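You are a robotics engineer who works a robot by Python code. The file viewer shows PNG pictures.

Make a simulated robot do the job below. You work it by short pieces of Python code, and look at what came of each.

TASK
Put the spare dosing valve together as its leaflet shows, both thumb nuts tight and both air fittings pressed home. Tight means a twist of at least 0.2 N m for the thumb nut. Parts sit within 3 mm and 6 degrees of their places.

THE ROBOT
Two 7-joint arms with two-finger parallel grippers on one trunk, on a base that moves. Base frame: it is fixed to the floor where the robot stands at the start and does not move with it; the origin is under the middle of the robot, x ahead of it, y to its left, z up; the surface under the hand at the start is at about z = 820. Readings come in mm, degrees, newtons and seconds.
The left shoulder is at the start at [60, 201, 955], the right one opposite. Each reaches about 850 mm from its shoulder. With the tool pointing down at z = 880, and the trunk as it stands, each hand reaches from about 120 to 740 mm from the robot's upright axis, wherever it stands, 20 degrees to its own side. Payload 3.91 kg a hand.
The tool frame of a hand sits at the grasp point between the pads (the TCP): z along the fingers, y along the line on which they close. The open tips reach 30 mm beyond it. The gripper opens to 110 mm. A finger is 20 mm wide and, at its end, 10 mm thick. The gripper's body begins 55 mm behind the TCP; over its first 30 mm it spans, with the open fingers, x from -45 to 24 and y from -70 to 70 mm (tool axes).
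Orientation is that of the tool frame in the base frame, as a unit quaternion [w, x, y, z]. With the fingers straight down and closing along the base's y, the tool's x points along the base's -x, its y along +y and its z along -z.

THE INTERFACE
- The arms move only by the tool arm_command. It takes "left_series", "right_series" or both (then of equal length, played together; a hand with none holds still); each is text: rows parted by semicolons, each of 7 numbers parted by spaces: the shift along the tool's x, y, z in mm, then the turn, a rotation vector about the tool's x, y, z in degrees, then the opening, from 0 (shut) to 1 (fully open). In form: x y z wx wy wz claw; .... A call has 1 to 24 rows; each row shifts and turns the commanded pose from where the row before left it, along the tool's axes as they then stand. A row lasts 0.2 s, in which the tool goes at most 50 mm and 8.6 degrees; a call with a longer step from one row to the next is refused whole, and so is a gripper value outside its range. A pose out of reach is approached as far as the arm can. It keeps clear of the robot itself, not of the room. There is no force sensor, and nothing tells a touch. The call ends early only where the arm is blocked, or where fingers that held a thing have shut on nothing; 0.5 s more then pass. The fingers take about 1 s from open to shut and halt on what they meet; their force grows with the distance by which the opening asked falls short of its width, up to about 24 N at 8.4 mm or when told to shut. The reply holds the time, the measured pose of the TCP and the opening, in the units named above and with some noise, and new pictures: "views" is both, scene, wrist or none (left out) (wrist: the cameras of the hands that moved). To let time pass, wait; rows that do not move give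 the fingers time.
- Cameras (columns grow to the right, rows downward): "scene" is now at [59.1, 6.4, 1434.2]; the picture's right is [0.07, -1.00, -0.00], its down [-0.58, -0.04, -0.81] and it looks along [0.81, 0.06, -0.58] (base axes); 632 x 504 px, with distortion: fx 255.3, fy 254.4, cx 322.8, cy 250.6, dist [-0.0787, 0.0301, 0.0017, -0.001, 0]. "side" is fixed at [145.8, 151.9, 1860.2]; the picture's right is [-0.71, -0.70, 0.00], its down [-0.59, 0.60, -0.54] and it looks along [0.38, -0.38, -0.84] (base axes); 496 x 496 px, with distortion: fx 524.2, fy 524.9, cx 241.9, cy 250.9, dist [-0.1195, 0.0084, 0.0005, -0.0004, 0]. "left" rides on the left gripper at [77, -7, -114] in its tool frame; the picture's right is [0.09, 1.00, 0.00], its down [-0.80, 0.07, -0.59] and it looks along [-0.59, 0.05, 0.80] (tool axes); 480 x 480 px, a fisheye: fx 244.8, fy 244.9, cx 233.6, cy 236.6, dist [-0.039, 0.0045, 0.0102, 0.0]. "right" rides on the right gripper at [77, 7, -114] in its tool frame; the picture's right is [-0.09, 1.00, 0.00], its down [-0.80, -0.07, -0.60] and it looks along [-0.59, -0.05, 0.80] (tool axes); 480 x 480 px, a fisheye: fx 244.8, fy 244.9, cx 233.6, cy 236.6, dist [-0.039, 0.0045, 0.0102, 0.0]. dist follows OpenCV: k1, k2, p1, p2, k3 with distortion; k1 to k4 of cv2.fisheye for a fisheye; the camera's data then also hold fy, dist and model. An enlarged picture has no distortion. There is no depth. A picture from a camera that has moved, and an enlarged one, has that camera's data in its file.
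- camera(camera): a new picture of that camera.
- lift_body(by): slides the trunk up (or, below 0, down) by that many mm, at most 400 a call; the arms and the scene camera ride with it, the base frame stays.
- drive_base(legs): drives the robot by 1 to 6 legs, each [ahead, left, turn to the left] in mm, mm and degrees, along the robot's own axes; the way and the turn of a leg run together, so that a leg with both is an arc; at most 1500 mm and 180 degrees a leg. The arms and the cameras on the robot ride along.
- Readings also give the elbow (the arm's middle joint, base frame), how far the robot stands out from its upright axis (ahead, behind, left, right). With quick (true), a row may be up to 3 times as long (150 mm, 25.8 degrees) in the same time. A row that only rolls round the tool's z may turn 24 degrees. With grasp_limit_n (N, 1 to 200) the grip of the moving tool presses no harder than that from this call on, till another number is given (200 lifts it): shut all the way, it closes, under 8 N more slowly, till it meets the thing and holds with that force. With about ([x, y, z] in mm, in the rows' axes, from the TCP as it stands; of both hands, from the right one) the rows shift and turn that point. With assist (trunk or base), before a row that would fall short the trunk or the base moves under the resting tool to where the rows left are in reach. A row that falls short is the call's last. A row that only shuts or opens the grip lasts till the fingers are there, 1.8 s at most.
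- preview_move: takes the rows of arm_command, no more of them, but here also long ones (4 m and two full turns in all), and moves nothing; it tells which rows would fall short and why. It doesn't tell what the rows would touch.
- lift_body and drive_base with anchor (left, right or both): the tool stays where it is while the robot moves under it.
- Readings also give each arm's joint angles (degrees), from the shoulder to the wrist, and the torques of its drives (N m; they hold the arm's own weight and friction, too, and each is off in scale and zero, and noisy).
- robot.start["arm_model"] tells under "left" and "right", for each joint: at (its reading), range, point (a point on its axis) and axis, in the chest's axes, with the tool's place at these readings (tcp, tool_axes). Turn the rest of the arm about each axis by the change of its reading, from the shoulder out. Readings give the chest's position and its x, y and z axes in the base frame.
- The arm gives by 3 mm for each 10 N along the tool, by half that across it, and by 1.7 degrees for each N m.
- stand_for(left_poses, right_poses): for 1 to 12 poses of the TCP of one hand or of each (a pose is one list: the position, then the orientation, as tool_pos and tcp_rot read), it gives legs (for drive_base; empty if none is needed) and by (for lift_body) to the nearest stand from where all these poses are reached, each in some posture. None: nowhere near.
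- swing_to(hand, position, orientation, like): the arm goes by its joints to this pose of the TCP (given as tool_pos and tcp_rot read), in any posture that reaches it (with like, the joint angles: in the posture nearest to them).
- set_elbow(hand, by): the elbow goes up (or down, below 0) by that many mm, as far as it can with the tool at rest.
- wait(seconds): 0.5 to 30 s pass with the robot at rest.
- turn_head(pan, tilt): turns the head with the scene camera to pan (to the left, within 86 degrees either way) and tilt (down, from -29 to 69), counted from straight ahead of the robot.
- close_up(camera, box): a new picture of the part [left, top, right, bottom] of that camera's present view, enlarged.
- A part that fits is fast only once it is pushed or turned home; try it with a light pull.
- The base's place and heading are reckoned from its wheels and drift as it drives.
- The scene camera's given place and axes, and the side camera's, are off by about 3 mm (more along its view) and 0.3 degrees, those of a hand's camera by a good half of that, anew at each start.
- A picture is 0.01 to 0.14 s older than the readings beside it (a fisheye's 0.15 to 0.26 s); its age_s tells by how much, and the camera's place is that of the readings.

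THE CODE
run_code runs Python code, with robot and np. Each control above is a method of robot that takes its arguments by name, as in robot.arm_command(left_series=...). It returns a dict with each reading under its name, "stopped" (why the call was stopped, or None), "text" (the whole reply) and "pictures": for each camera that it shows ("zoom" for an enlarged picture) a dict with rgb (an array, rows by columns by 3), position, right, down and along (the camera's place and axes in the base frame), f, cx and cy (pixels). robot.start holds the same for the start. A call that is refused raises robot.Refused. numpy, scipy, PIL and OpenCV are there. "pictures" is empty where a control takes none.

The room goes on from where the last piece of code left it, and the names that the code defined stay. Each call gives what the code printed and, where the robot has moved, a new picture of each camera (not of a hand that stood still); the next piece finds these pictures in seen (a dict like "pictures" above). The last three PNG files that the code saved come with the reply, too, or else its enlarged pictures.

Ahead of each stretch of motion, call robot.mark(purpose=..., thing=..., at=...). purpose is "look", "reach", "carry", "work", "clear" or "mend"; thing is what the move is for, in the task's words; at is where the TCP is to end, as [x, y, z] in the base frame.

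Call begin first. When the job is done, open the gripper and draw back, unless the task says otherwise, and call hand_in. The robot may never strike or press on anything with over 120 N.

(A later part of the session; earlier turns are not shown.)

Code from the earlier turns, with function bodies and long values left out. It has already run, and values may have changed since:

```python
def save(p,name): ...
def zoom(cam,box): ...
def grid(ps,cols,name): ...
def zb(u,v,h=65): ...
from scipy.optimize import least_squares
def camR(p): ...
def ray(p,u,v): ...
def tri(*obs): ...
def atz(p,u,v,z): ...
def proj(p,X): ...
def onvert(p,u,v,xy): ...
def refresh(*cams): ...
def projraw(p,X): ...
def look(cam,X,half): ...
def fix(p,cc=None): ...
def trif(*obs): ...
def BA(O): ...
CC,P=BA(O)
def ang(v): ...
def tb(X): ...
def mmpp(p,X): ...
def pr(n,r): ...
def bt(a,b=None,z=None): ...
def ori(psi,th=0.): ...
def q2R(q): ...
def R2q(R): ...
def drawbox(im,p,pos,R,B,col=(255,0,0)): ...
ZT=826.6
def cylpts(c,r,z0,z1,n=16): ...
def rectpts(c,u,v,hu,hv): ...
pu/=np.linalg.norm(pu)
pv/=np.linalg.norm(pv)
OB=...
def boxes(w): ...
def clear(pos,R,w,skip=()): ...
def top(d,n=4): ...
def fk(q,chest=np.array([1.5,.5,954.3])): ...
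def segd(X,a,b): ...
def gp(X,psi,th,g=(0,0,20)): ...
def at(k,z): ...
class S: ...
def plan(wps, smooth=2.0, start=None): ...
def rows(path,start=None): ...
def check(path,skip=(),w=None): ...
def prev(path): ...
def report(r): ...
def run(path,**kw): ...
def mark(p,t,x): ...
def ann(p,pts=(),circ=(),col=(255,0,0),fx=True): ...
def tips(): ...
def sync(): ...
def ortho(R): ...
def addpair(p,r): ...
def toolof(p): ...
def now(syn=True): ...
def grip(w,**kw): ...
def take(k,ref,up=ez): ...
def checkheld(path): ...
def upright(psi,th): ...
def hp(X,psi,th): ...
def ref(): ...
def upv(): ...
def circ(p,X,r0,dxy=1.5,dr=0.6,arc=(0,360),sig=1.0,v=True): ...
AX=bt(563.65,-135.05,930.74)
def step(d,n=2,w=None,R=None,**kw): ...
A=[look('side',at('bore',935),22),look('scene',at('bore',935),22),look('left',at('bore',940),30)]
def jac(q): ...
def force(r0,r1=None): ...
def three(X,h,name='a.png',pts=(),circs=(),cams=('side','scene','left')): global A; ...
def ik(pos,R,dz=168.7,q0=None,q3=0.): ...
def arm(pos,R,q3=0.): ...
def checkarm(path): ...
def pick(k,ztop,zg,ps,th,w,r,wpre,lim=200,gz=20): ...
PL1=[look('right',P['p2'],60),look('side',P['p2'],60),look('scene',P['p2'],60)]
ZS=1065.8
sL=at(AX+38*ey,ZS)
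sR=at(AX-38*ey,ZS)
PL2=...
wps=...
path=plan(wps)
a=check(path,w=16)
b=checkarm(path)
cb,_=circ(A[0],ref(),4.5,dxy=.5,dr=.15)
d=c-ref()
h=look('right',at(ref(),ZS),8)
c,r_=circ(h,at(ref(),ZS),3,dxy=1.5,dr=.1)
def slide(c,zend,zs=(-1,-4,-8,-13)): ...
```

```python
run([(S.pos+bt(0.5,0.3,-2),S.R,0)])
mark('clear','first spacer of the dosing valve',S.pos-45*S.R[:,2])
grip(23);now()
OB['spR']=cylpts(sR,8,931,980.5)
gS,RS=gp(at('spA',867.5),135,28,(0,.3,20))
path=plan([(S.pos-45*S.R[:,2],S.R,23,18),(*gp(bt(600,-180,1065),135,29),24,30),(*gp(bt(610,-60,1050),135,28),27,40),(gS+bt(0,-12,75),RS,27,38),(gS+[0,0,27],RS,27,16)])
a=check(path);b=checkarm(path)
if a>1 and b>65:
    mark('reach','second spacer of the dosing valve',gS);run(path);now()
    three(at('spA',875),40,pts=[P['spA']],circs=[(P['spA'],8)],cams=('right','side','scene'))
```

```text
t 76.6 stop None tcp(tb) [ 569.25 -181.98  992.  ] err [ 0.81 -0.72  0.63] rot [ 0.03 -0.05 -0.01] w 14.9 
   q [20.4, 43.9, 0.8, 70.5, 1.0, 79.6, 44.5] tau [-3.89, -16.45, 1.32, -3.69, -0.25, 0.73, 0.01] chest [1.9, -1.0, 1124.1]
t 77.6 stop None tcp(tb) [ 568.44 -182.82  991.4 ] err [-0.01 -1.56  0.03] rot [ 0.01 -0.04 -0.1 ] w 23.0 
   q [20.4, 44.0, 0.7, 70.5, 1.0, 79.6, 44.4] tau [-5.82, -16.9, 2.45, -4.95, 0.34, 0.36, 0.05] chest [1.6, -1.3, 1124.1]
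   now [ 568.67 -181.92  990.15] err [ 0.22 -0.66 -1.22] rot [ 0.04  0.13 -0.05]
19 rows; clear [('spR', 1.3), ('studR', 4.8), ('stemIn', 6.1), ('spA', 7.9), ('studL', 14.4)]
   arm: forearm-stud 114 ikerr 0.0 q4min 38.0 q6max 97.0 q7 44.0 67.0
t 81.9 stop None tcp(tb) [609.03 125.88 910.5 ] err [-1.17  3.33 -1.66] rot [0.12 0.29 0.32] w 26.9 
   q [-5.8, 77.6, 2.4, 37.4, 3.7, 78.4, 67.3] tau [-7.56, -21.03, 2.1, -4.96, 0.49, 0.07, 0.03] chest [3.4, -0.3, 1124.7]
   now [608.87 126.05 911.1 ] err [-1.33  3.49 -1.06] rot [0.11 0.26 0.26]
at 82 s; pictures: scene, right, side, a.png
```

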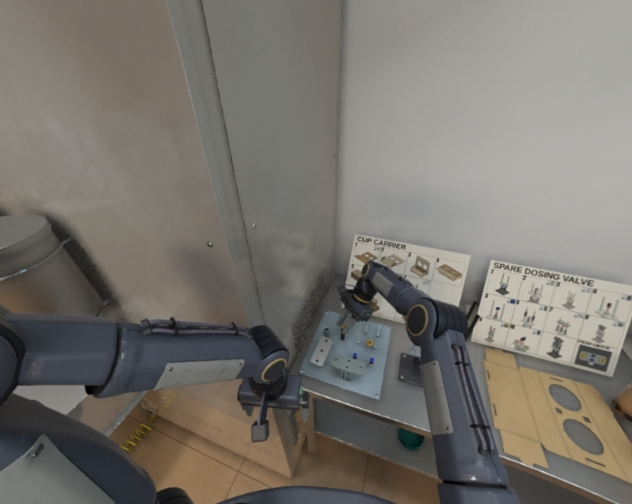

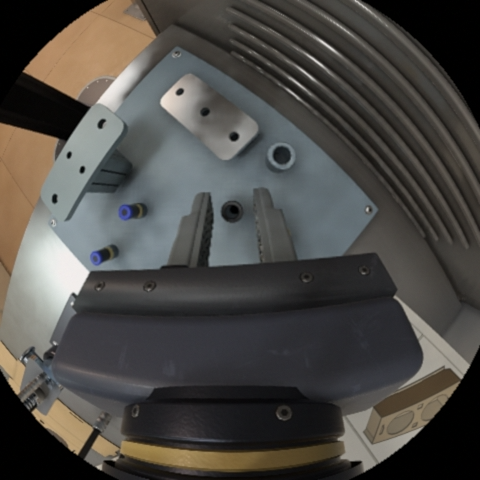

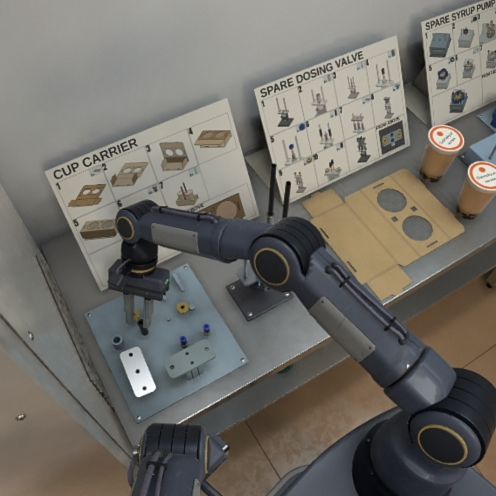

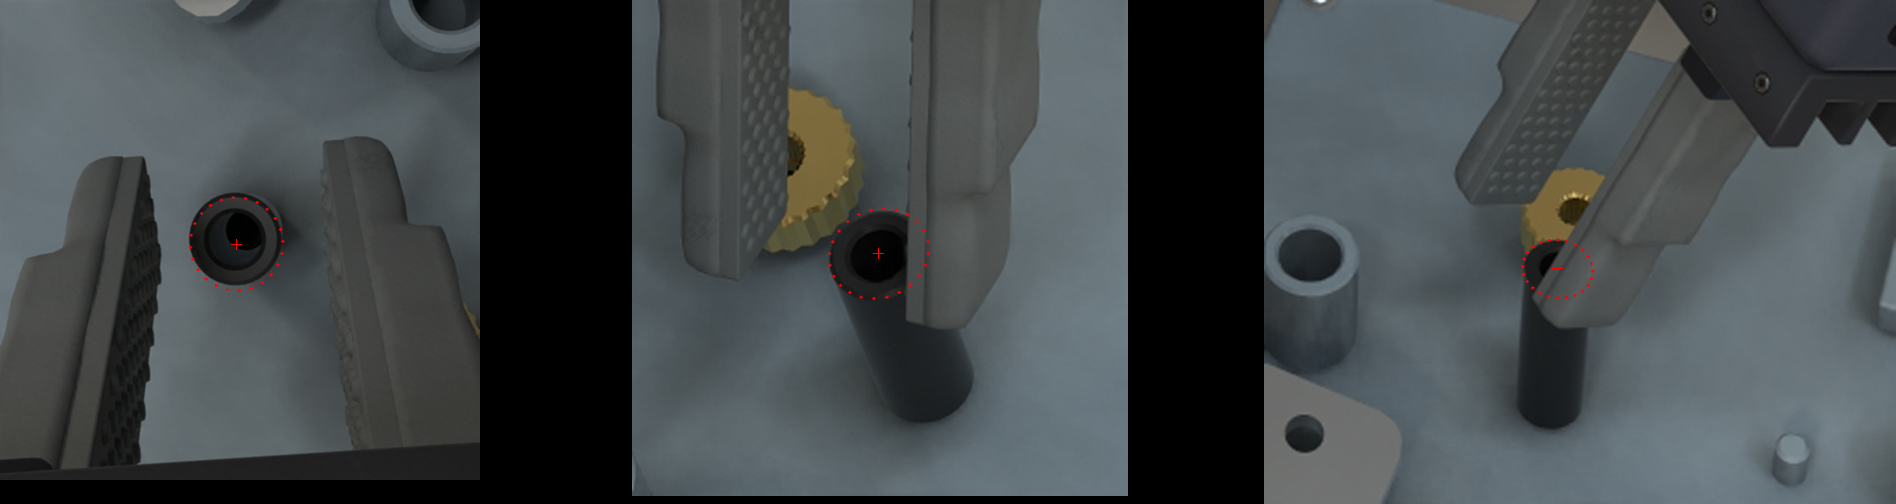

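```python
OB['pinB']=cylpts(P['spB'],4,ZT,838)
c=pick('spA',875.5,867.5,135,28,27,7.8,21)
assert 13.5<S.last['right_grip_width']<16.5
PL3=[look('right',P['p2'],60)]
take('spA',at(c,826.4));S.up[1]=0;OB['pinA']=cylpts(P['spA'],4,ZT,838)
mark('carry','second spacer of the dosing valve',hp(at(sL,931),226,28)[0])
wps=[(S.pos+[0,0,15],S.R,0,14),(S.pos+[0,0,60],S.R,0,30),(*hp(bt(580,10,1020),185,28),0,40),(*hp(bt(566,-65,1082),218,28),0,36),(*hp(at(sL,1082),226,28),0,20),(*hp(at(sL,1071.5),226,28),0,7)]
path=plan(wps);a=check(path,w=16);checkheld(path[3:]);b=checkarm(path);prev(path)
```

```text
circ right [603.13 129.84 875.5 ] d [-0.64  0.44] r 8.01 score 5.12
5 rows; clear [('spA', 4.7), ('nutA', 17.7), ('cup', 23.7), ('tray', 27.4), ('plate', 30.6)]
t 83.3 stop None tcp(tb) [610.35 120.85 884.6 ] err [ 0.78 -2.14 -0.56] rot [-0.31 -0.34 -0.35] w 26.9 
   q [-4.8, 79.4, 2.0, 38.0, 3.5, 75.5, 66.3] tau [-7.55, -20.3, 2.2, -5.1, 0.47, 0.04, 0.03] chest [3.4, -0.4, 1124.7]
   now [610.09 120.85 884.25] err [ 0.53 -2.14 -0.9 ] rot [-0.28 -0.28 -0.25]
   circ right [603.22 129.45 875.5 ] d [ 0.09 -0.39] r 7.95 score 4.57
off 0.88414660691461
t 84.4 stop None tcp(tb) [610.77 121.58 884.3 ] err [0.06 0.11 0.05] rot [-0.06  0.15  0.11] w 14.7 
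   q [-4.9, 79.7, 2.0, 37.5, 3.5, 75.9, 66.5] tau [-7.22, -20.53, 2.15, -5.22, 0.48, 0.11, 0.04] chest [3.4, -0.4, 1124.7]
   now [609.86 121.99 884.89] err [-0.85  0.52  0.64] rot [-0.18  0.12 -0.13]
   circ right [603.03 129.23 875.5 ] d [-0.19 -0.22] r 7.98 score 4.03
held ref in tool [-18.24   0.44  56.46] up [ 46.27  -0.37 -88.65]
18 rows; clear [('pinA', 17.4), ('nutA', 19.4), ('tray', 28.2), ('cup', 28.4), ('plate', 30.7)]
   held clear [('pinA', 5.7), ('studL', 6.5), ('nutA', 22.7), ('plate', 32.9)]
   arm: forearm-stud 102 ikerr 0.0 q4min 33.0 q6max 115.0 q7 -21.0 67.0
every row is in reach
at 84 s; pictures: scene, right, side, a.png
```

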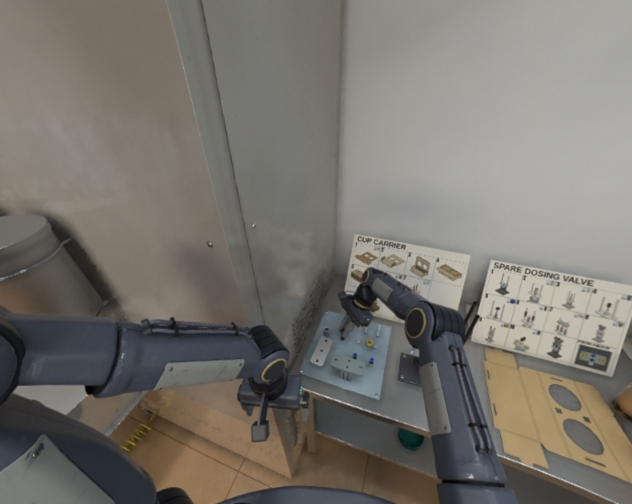

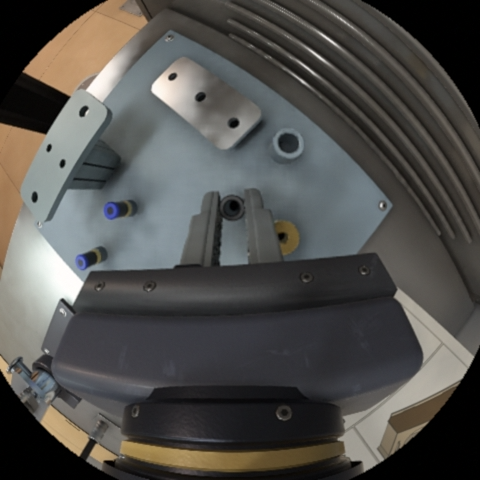

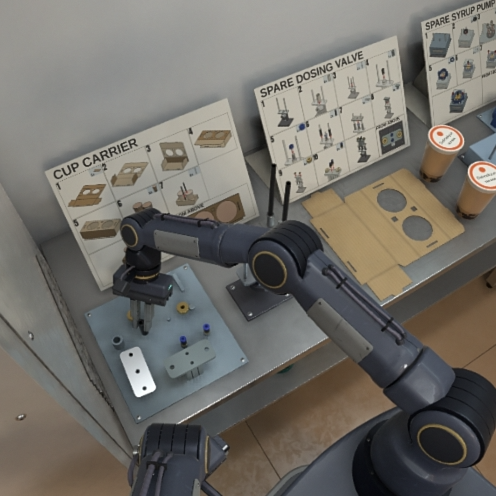

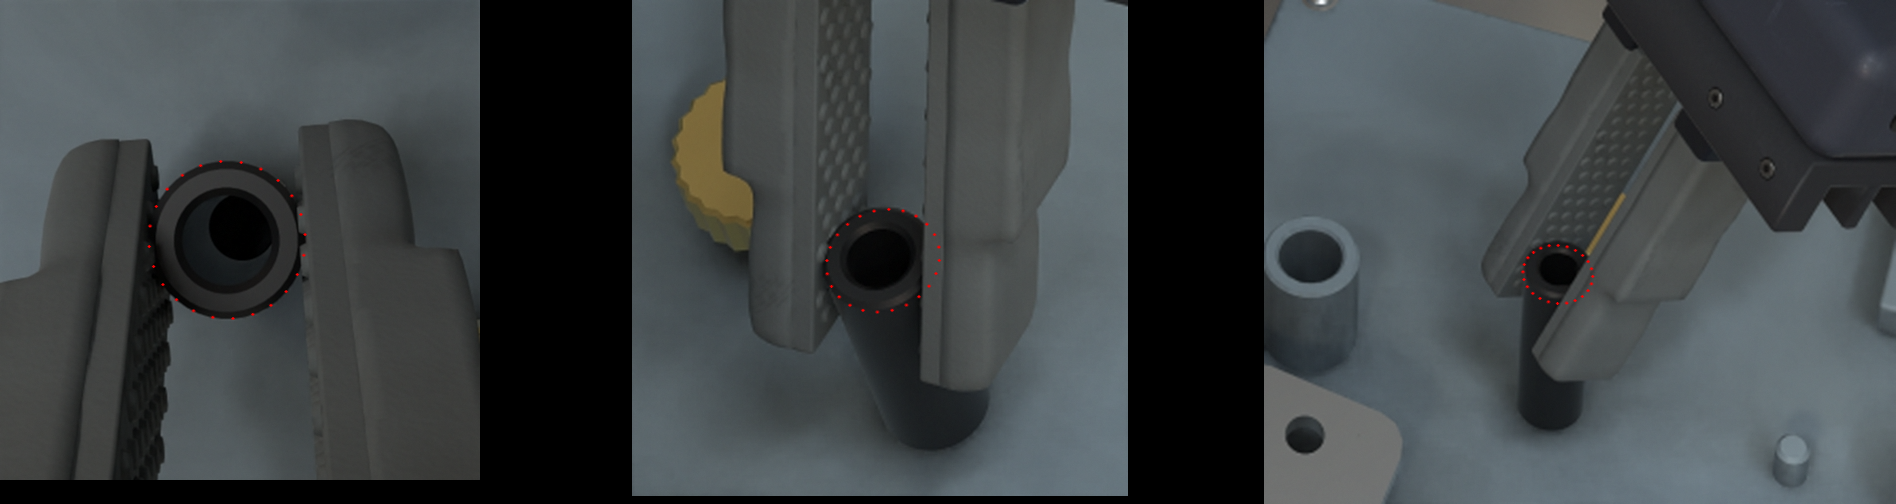

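```python
wps=[(S.pos+[0,0,15],S.R,0,14),(S.pos+[0,0,55],S.R,0,30),(*hp(bt(555,20,975),200,28),0,40),(*hp(bt(555,-62,1082),226,28),0,36),(*hp(at(sL,1082),228,28),0,20),(*hp(at(sL,1071.5),228,28),0,7)]
path=plan(wps);a=check(path,w=16);checkheld(path[3:]);b=checkarm(path);assert a>5 and b>65
run(path);now();print(tb(ref()),tb(upv())*57.3)
three(at(sL,1072),9,circs=[(ref(),4.5)],cams=('right','side','left'))
```

```text
20 rows; clear [('pinA', 17.3), ('nutA', 19.4), ('tray', 28.1), ('cup', 28.4), ('plate', 30.7)]
   held clear [('pinA', 3.9), ('studL', 6.5), ('nutA', 23.0), ('plate', 32.3)]
   arm: forearm-stud 102 ikerr 0.0 q4min 36.0 q6max 111.0 q7 -22.0 67.0
t 88.9 stop None tcp(tb) [ 573.08  -92.74 1130.7 ] err [ 2.47 -2.75  0.7 ] rot [-0.19 -0.11 -0.1 ] w 14.6 
   q [-6.8, 47.2, 4.3, 54.0, -32.8, 108.7, -20.8] tau [-5.85, -16.38, 1.93, -5.21, -0.24, 0.37, 0.04] chest [3.0, -0.7, 1125.2]
   now [ 572.64  -91.59 1129.63] err [ 2.03 -1.6  -0.37] rot [-0.09 -0.22 -0.07]
[ 565.9   -98.74 1071.11] [-0.26  0.06 57.3 ]
at 89 s; pictures: scene, right, side, a.png
```

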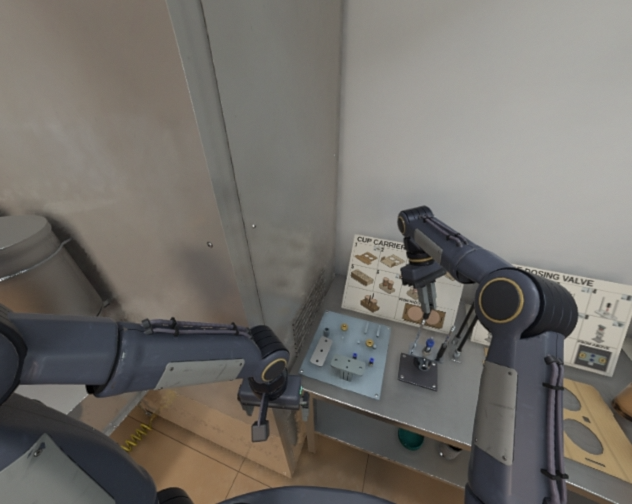

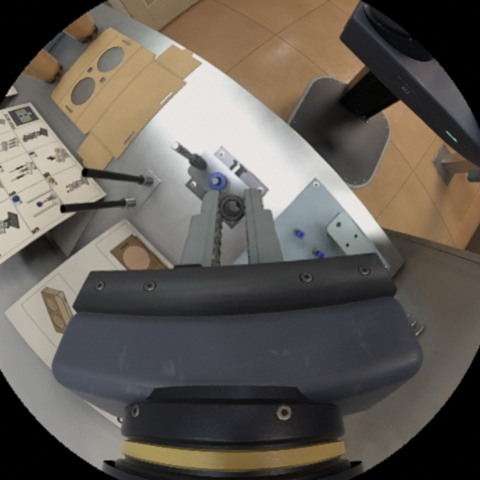

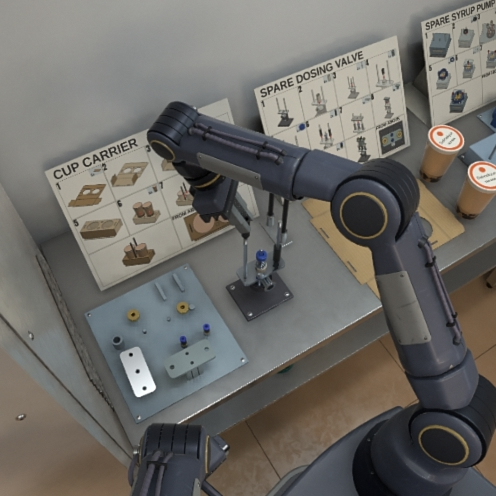

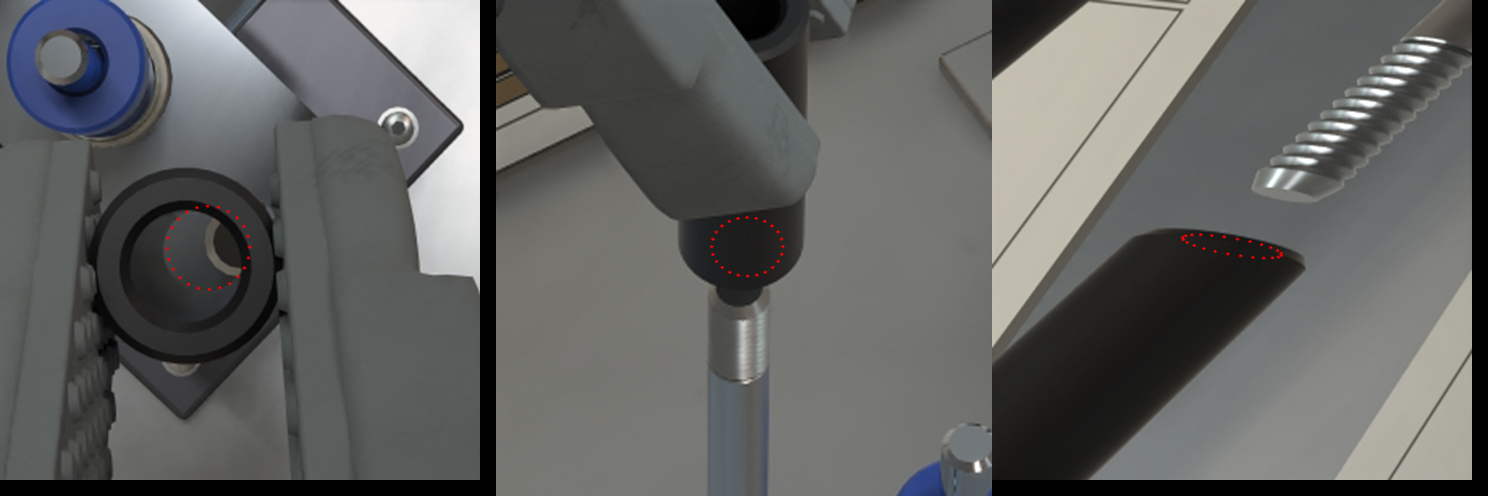

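```python
cb=atz(fix(A[0]),205.5,248,ref()[2]);S.g=S.mR.T@(cb-S.mp)
c=atz(fix(A[0]),240,241,ZS);d=c-ref();print(tb(d))
d[:2]*=0.85;d[2]+=2;step(d)
h=look('right',at(ref(),ZS),8);c,r_=circ(h,at(ref(),ZS),3,dxy=1.8,dr=.1);print(tb(c-ref()))
grid([ann(h,circ=[(c,r_),(ref(),4.5)]),look('side',sL,10)],2,'a.png')
```

```text
[-2.95  2.23 -5.31]
t 89.7 stop None tcp(tb) [ 568.48  -88.98 1126.7 ] err [-1.64  0.72  0.39] rot [-0.09  0.12 -0.02] w 14.6 
   q [-6.9, 46.9, 4.4, 55.1, -32.6, 108.1, -20.1] tau [-6.41, -16.72, 2.22, -5.43, -0.15, 0.48, 0.06] chest [3.1, -0.7, 1125.2]
   now [ 570.7   -89.46 1128.23] err [0.57 0.24 1.91] rot [ 0.1   0.05 -0.05]
   ref [ 564.13  -96.66 1069.71] up [-0.21 -0.05 57.3 ]
   circ right [ 563.53  -96.39 1065.8 ] d [-0.6   0.27] r 2.95 score 4.40
[-0.6   0.27 -3.91]
at 90 s; pictures: scene, right, side, a.png
```

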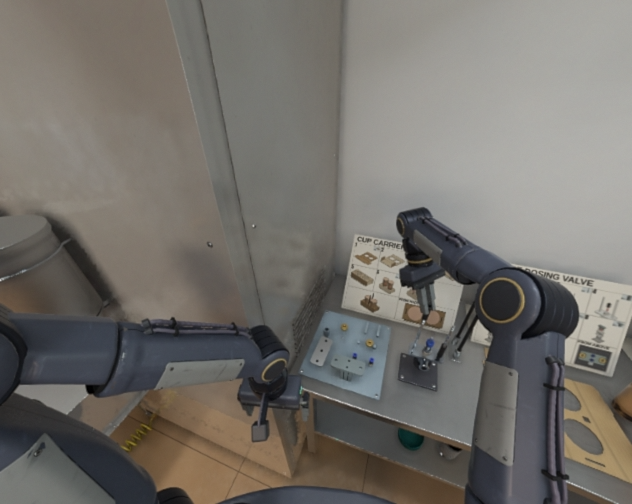

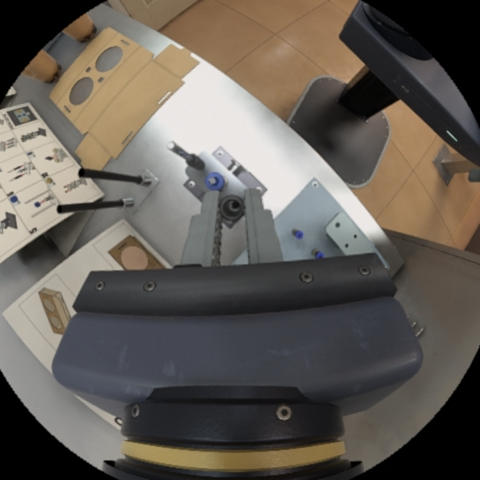

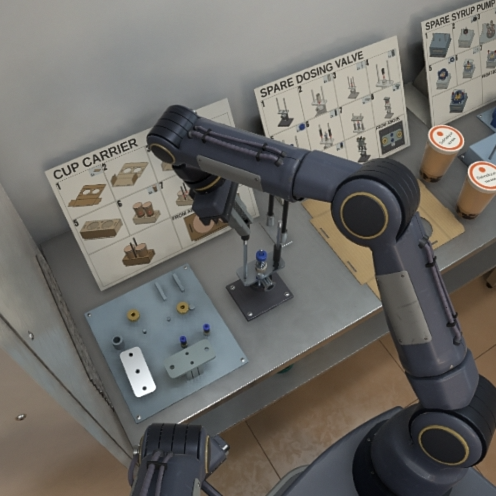

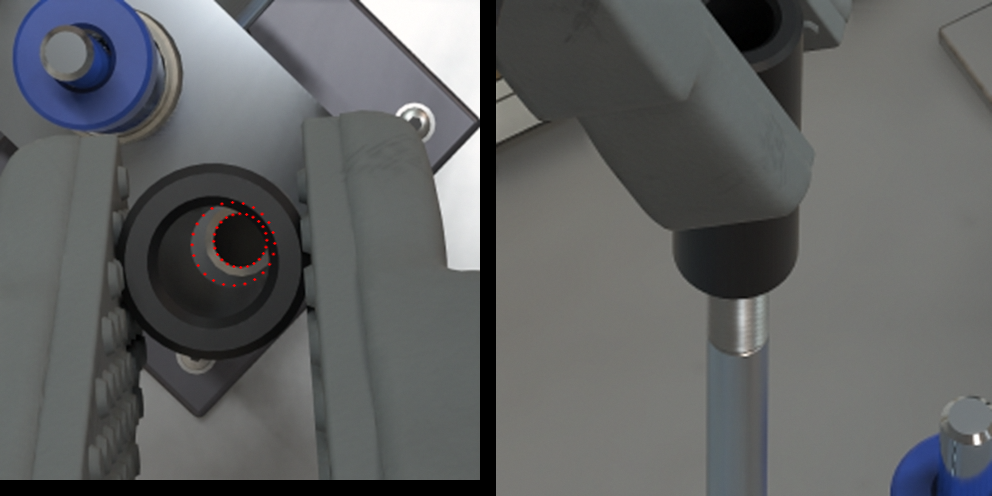

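```python
slide(c,931.8)
three(at(sL,965),45)
grid([ann(p,[P['p1'],P['p2'],P['p3']]) for p in [PL1[0],PL2[0],PL3[0],look('side',P['p2'],60),look('scene',P['p2'],60),look('scene',P['p2'],25)]],3,'b.png')
```

```text
t 90.8 stop None tcp(tb) [ 568.96  -90.81 1113.5 ] err [-1.25 -1.58 -1.73] rot [-0.2   0.07  0.02] w 14.6 
   q [-6.4, 47.3, 4.3, 57.0, -32.4, 105.9, -19.4] tau [-6.71, -17.1, 2.3, -5.13, -0.11, 0.4, 0.06] chest [3.1, -0.7, 1125.2]
   now [ 570.4   -89.57 1115.03] err [ 0.19 -0.33 -0.19] rot [-0.09 -0.06 -0.01]
[ 563.9   -96.86 1056.52]
   pushes with (table axes) [ 0.05  0.32 -0.11]
10 rows; clear [('studL', 3.5), ('stemIn', 6.9), ('bushIn', 26.8), ('flange', 28.5), ('spR', 47.2)]
t 93.2 stop None tcp(tb) [569.44 -87.9  989.4 ] err [-0.77  1.34 -1.11] rot [0.07 0.   0.37] w 14.6 
   q [-1.7, 54.9, 4.6, 65.4, -34.1, 90.2, -14.7] tau [-5.18, -14.44, 1.77, -3.11, 0.18, 0.59, 0.04] chest [3.2, -0.5, 1124.6]
   now [566.9  -89.1  990.61] err [-3.32  0.14  0.1 ] rot [0.13 0.11 0.14]
[560.24 -96.18 932.09]
   pushes with (table axes) [-3.39 -1.05 -5.41]
at 93 s; pictures: scene, right, side, a.png, b.png
```

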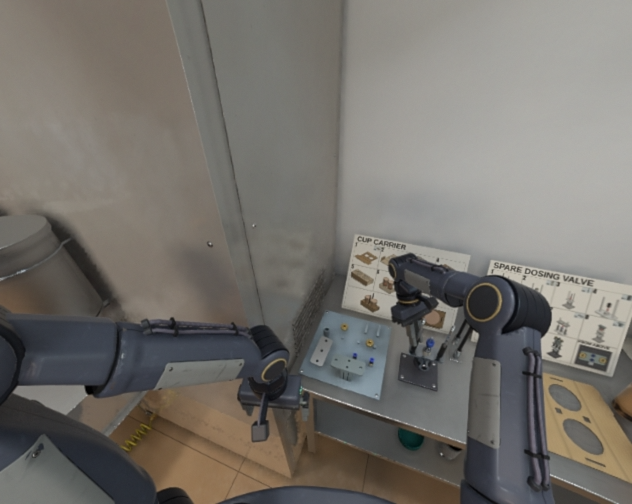

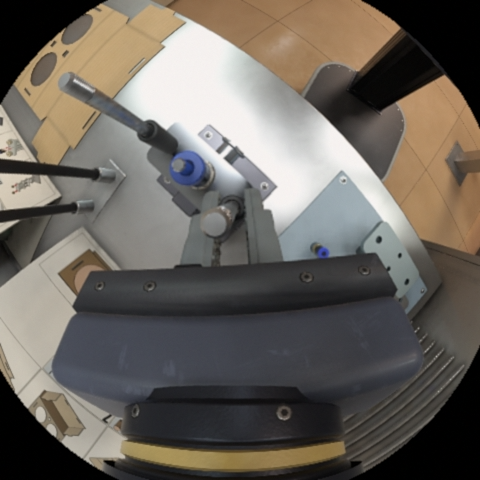

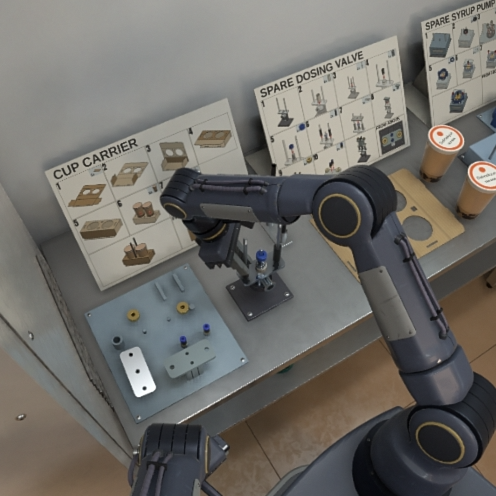

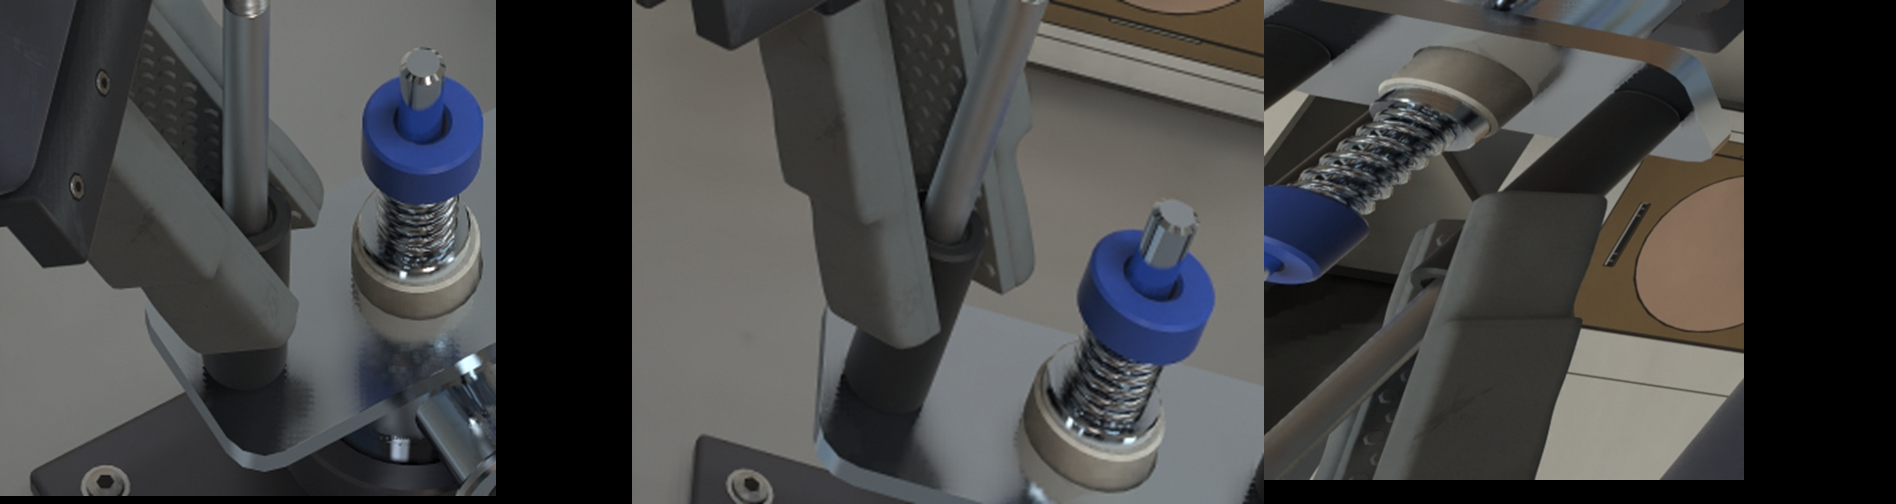

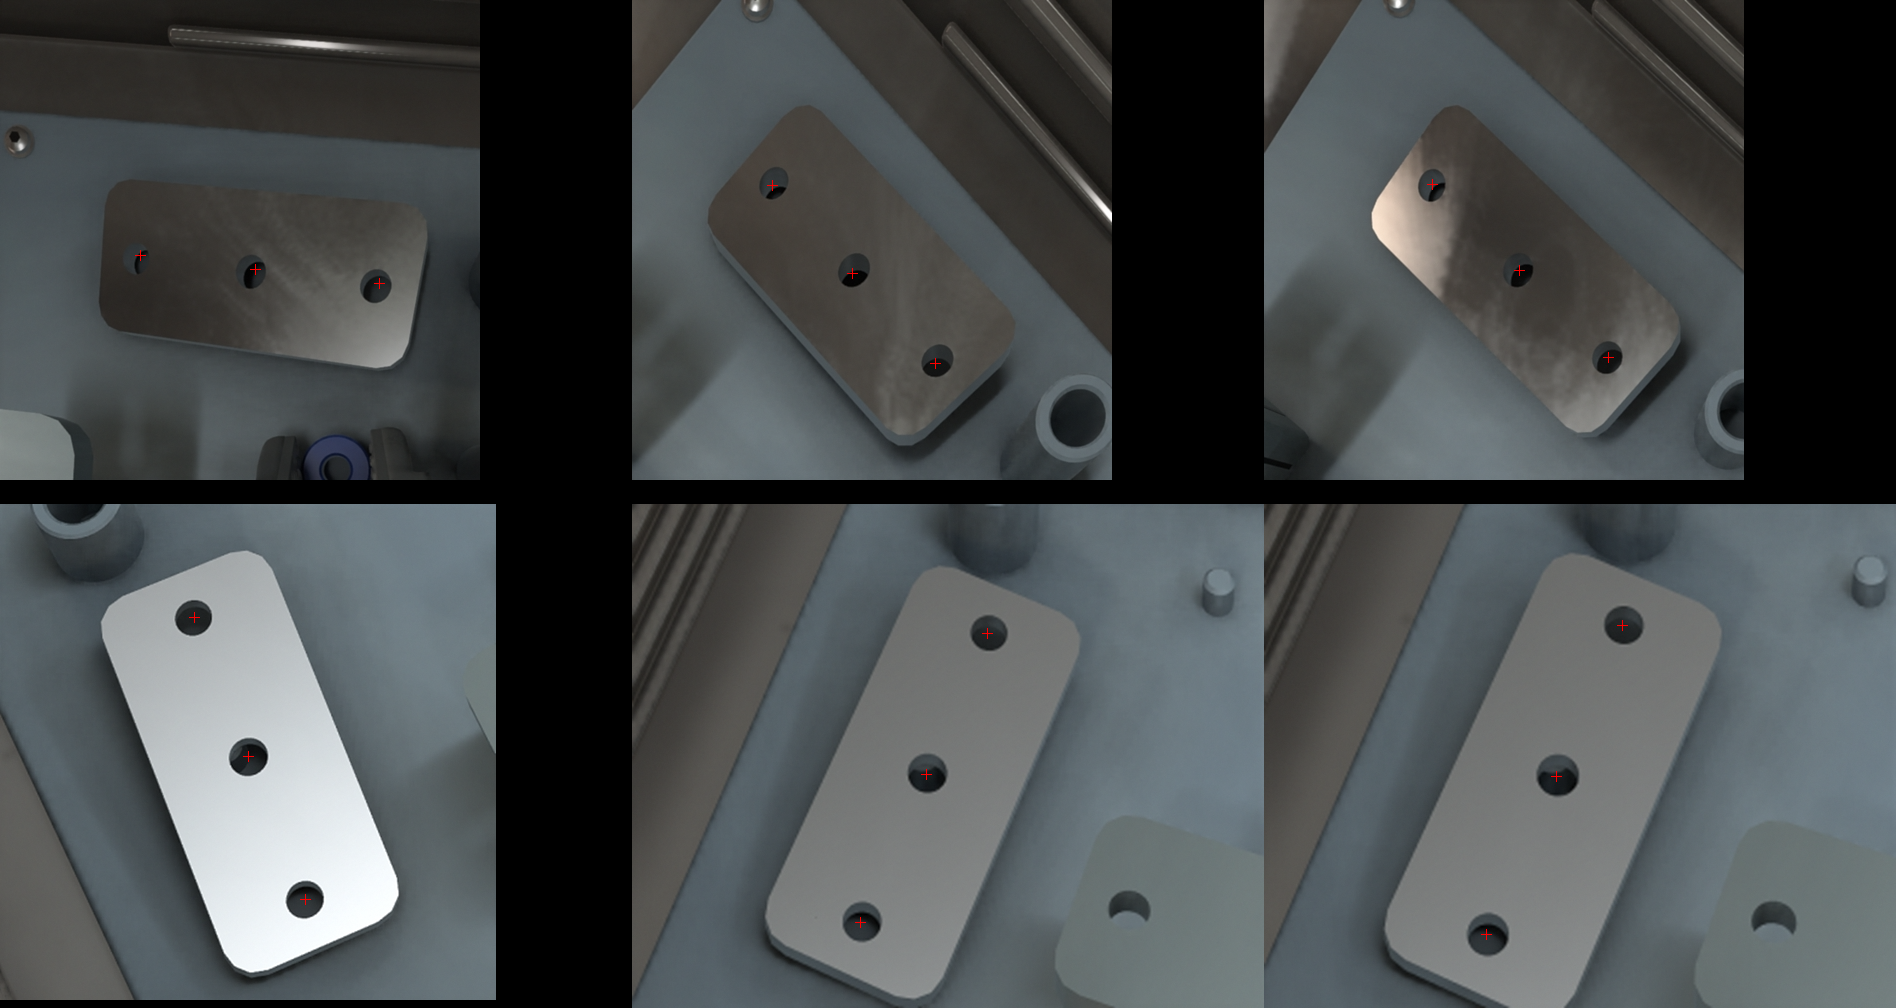

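```python
mark('clear','second spacer of the dosing valve',S.pos-45*S.R[:,2])
run([(S.pos+bt(1.5,0,0),S.R,0),(S.pos+bt(1.5,0,0),S.R,24)]);now()
OB['spL']=cylpts(sL,8,931,980.5)
pn=np.cross(pu,pv);RP=np.array([-pu,pv,-pn]).T;print(np.linalg.det(RP),tb(pn))
gP=P['p2']-RP@np.array([0,.3,21.5])
path=plan([(S.pos-45*S.R[:,2],S.R,24,18),(*gp(bt(580,-30,1015),215,22),34,30),(gP+bt(-5,-25,90),RP,62,34),(gP+24*pn,RP,62,16)])
a=check(path);b=checkarm(path);print(top(clear(gP,RP,62)))
if a>1 and b>65:
    mark('reach','flat plate of the dosing valve',gP);run(path);now()
    three(P['p2'],60,pts=[P['p1'],P['p2'],P['p3']],cams=('right','side','scene'))
```

```text
t 94.2 stop None tcp(tb) [569.68 -90.01 988.5 ] err [ 1.28 -0.91 -2.11] rot [-0.1   0.13  0.08] w 23.8 
   q [-1.7, 55.3, 4.5, 64.8, -34.0, 90.6, -14.9] tau [-6.5, -18.22, 2.29, -4.6, -0.19, 0.38, 0.06] chest [3.0, -0.7, 1124.5]
   now [569.77 -88.78 988.46] err [ 1.37  0.31 -2.15] rot [-0.02  0.18  0.06]
1.0000000000000002 [-0.15  0.01  0.99]
17 rows; clear [('spL', 3.1), ('cyl', 5.1), ('stemIn', 6.1), ('studL', 6.5), ('wall', 12.6)]
   arm: forearm-stud 145 ikerr 0.0 q4min 54.0 q6max 97.0 q7 -18.0 70.0
[('tray', 4.6), ('cyl', 5.1), ('plate', 8.7), ('wall', 12.9)]
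t 98.7 stop None tcp(tb) [519.73 179.51 885.7 ] err [ 1.3  -0.93 -0.37] rot [-0.02 -0.32  0.29] w 62.8 
   q [-29.7, 68.6, -5.5, 73.0, -27.9, 44.9, 66.2] tau [-5.75, -18.75, 1.41, -4.59, -0.17, -0.21, -0.01] chest [3.0, 0.1, 1124.6]
   now [518.56 179.75 886.87] err [ 0.12 -0.69  0.8 ] rot [-0.   -0.26  0.3 ]
at 99 s; pictures: scene, right, side, a.png
```

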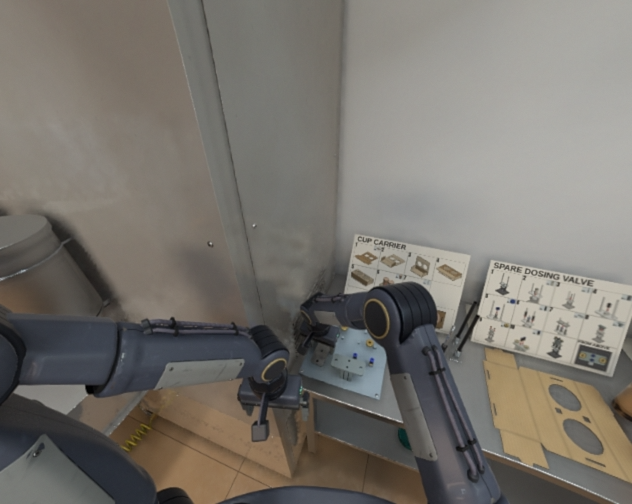

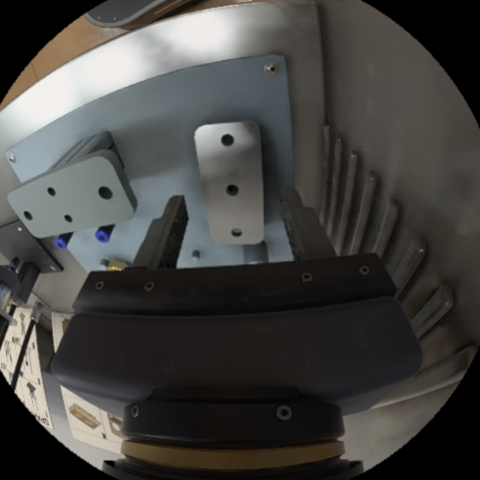

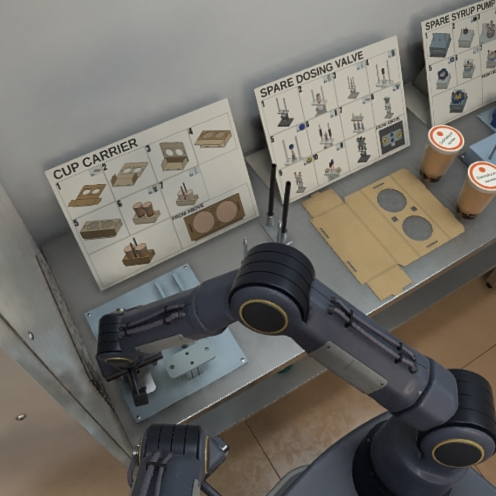

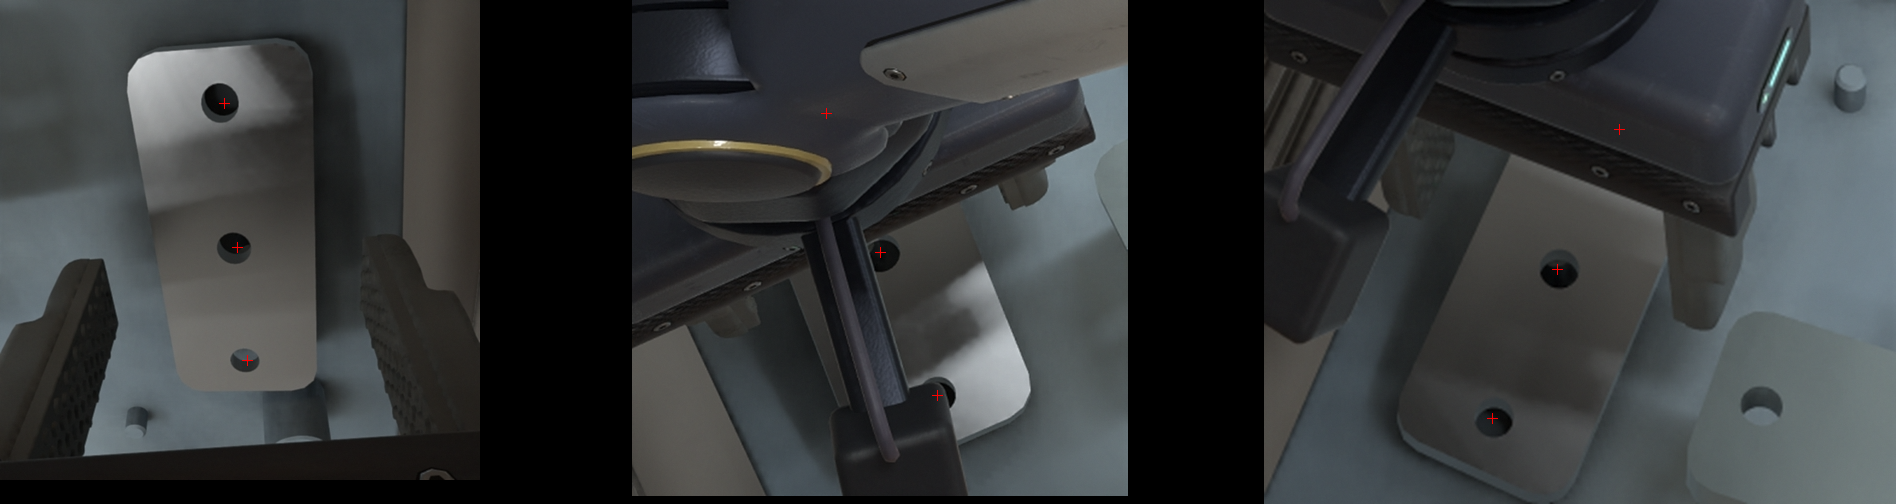

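```python
def onplane(p,u,v,X,n):
    o,d=ray(fix(p),u,v);return o+d*((X-o)@n)/(d@n)
c=onplane(A[0],233.5,247.5,P['p2'],pn);print(tb(c-P['p2']))
gP=c-RP@np.array([0,.3,21.5])
path=plan([(gP,RP,56,8)],1.5);check(path);run(path);now()
run([(S.pos,S.R,50),(S.pos,S.R,0)]);now()
three(P['p2'],60,pts=[P['p1'],P['p2'],P['p3']],cams=('right','side','scene'))
```

```text
[-0.14 -0.97 -0.01]
5 rows; clear [('tray', 4.6), ('plate', 4.7), ('cyl', 6.0), ('wall', 13.5), ('cup', 55.3)]
t 100.1 stop None tcp(tb) [522.73 180.7  861.4 ] err [ 0.79  1.54 -0.94] rot [-0.09 -0.34 -0.19] w 56.9 
   q [-29.0, 72.0, -6.1, 71.3, -27.9, 43.1, 66.7] tau [-6.31, -18.58, 1.31, -4.87, -0.1, -0.12, 0.04] chest [3.0, 0.1, 1124.6]
   now [522.25 179.96 860.56] err [ 0.31  0.8  -1.78] rot [-0.2  -0.1  -0.34]
t 101.4 stop None tcp(tb) [522.63 180.67 861.9 ] err [0.38 0.72 1.34] rot [ 0.43  0.25 -0.05] w 44.1 
   q [-28.7, 71.8, -5.8, 71.3, -27.7, 43.2, 66.4] tau [-6.57, -18.48, 1.63, -5.09, -0.12, -0.21, 0.02] chest [3.0, 0.1, 1124.6]
   now [524.15 180.29 861.16] err [1.89 0.33 0.59] rot [ 0.26  0.21 -0.06]
at 101 s; pictures: scene, right, side, a.png
```

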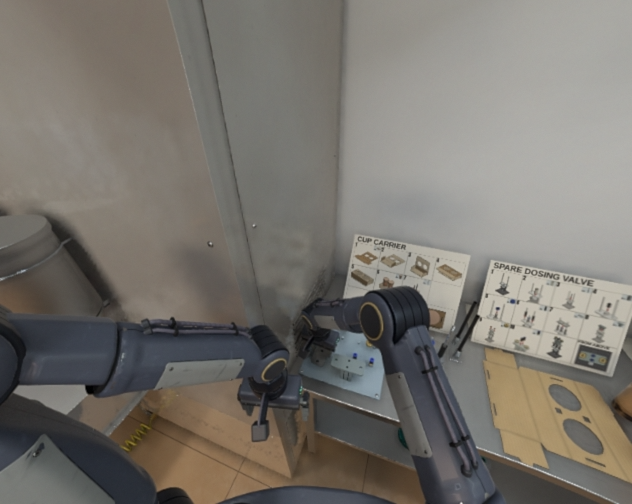

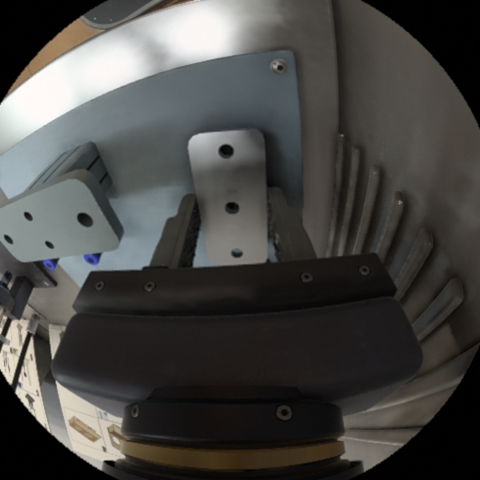

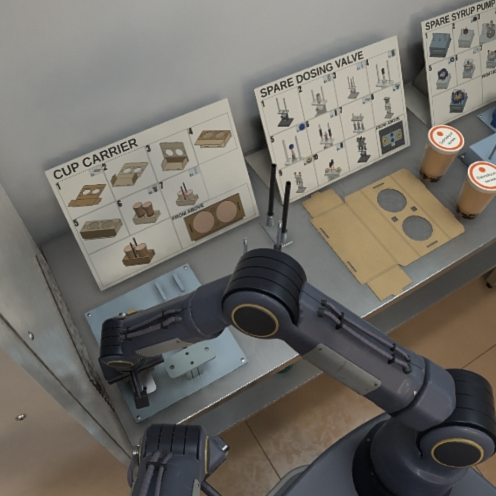

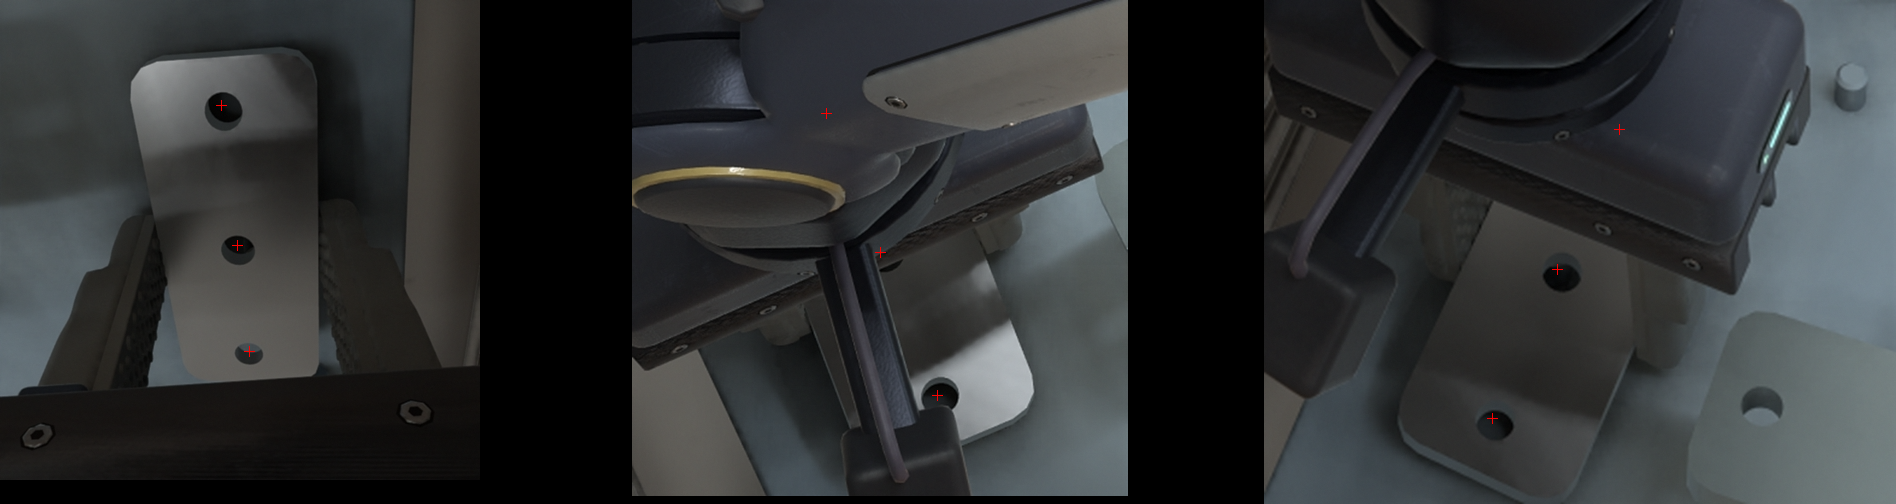

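```python
def fitline(p,uv,s,x0=(0,0,21,0,0)):
    tp,tR=toolof(p);q=fix(p)
    def pts(x):
        d=np.array([1,x[3],x[4]]);d/=np.linalg.norm(d);return x[:3]+np.outer(s,d)
    r=least_squares(lambda x:(proj(q,tp+pts(x)@tR.T)-np.array(uv)).ravel(),np.array(x0,float));print('line in tool',r.x[:3],np.degrees(r.x[3:]),'res',r.fun);return r.x
x=fitline(A[0],[(223.5,111),(238,250),(249,353.5)],[38,0,-38])
take('plate',P['p2'],pn);S.g=np.array([x[0],x[1],x[2]]);S.up=np.array([x[4],0,-1.]);S.up/=np.linalg.norm(S.up)
S.held=np.r_[S.held,S.held+[0,0,6]]
wps=[(S.pos+15*pn,S.R,0,12),(S.pos+bt(0,-2,85),S.R,0,28),(*hp(bt(530,90,1010),150,0),0,38),(*hp(bt(552,-20,1090),110,0),0,38),(*hp(at(AX,1092),90,0),0,32),(*hp(at(AX,1079),90,0),0,8)]
path=plan(wps);a=check(path,w=45);checkheld(path);b=checkarm(path);prev(path)
```

```text
line in tool [ 0.17 -0.01 20.34] [-0.02 -0.42] res [-0.03  0.    0.08 -0.01 -0.04  0.  ]
held ref in tool [ 1.8  -0.04 20.01] up [   0.19   -0.02 -100.  ]
20 rows; clear [('tray', 4.3), ('wall', 12.6), ('cyl', 13.9), ('studL', 21.3), ('studR', 31.9)]
   held clear [('studL', 7.0), ('studR', 7.7), ('cup', 15.3), ('cyl', 27.9)]
   arm: forearm-stud 242 ikerr 0.0 q4min 71.0 q6max 74.0 q7 68.0 111.0
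every row is in reach
at 101 s; pictures: scene, side
```

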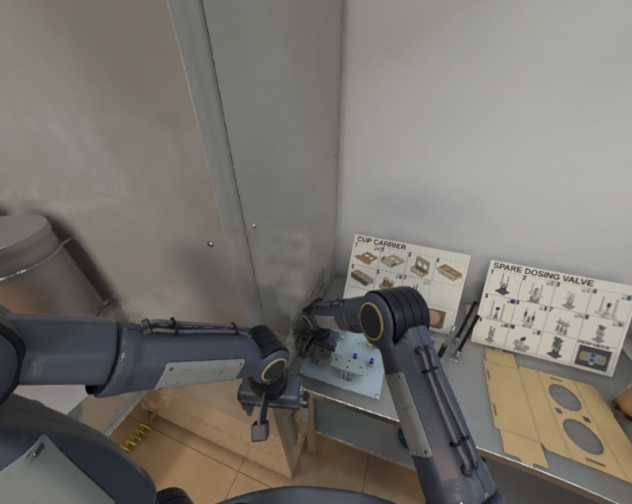

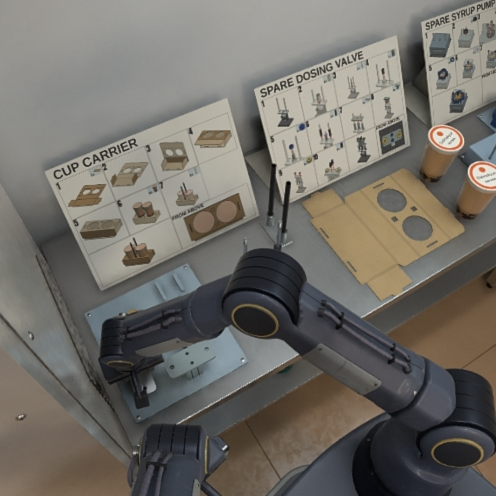

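```python
wps=[(S.pos+15*pn,S.R,0,12),(S.pos+bt(0,-2,85),S.R,0,28),(*hp(bt(530,90,1020),150,0),0,38),(*hp(bt(552,-10,1098),112,0),0,38),(*hp(at(AX,1094),90,0),0,32),(*hp(at(AX,1079),90,0),0,8)]
path=plan(wps);checkheld(path[:-3]);mark('carry','flat plate of the dosing valve',hp(at(AX,989),90,0)[0])
run(path);now();print(tb(ref()),tb(upv())*57.3,ang(tb(S.mR[:,0])))
def plateviews(th=6):
    global A
    refresh();u=S.mR[:,0];hs=[ref()+38*u,ref(),ref()-38*u]
    A=[look('right',ref(),55),look('right',hs[0],8),look('right',hs[2],8),look('scene',ref()-[0,0,8],45),look('side',ref()-[0,0,8],45),look('left',sL,25)]
    grid([ann(p,circ=[(h,4.5) for h in hs]+[(sL,3),(sR,3)]) if i not in(1,2) else p['rgb'] for i,p in enumerate(A)],3,'a.png')
plateviews()
```

```text
held clear [('cup', 15.3), ('studL', 20.5), ('studR', 21.2), ('cyl', 28.3)]
t 106.3 stop None tcp(tb) [ 565.35 -135.26 1099.4 ] err [ 1.69 -0.19  0.06] rot [-0.41  0.06  0.38] w 44.1 
   q [-15.3, 29.2, -23.1, 82.3, -10.4, 69.2, 103.0] tau [-5.36, -12.34, 1.34, -6.34, -0.08, -0.13, 0.06] chest [1.0, 0.9, 1125.0]
   now [ 562.67 -135.19 1099.06] err [-0.99 -0.12 -0.28] rot [-0.42  0.17  0.28]
[ 562.6  -135.32 1078.72] [ 0.17  0.42 57.3 ] 90.27895984724118
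at 106 s; pictures: scene, right, side, a.png
```

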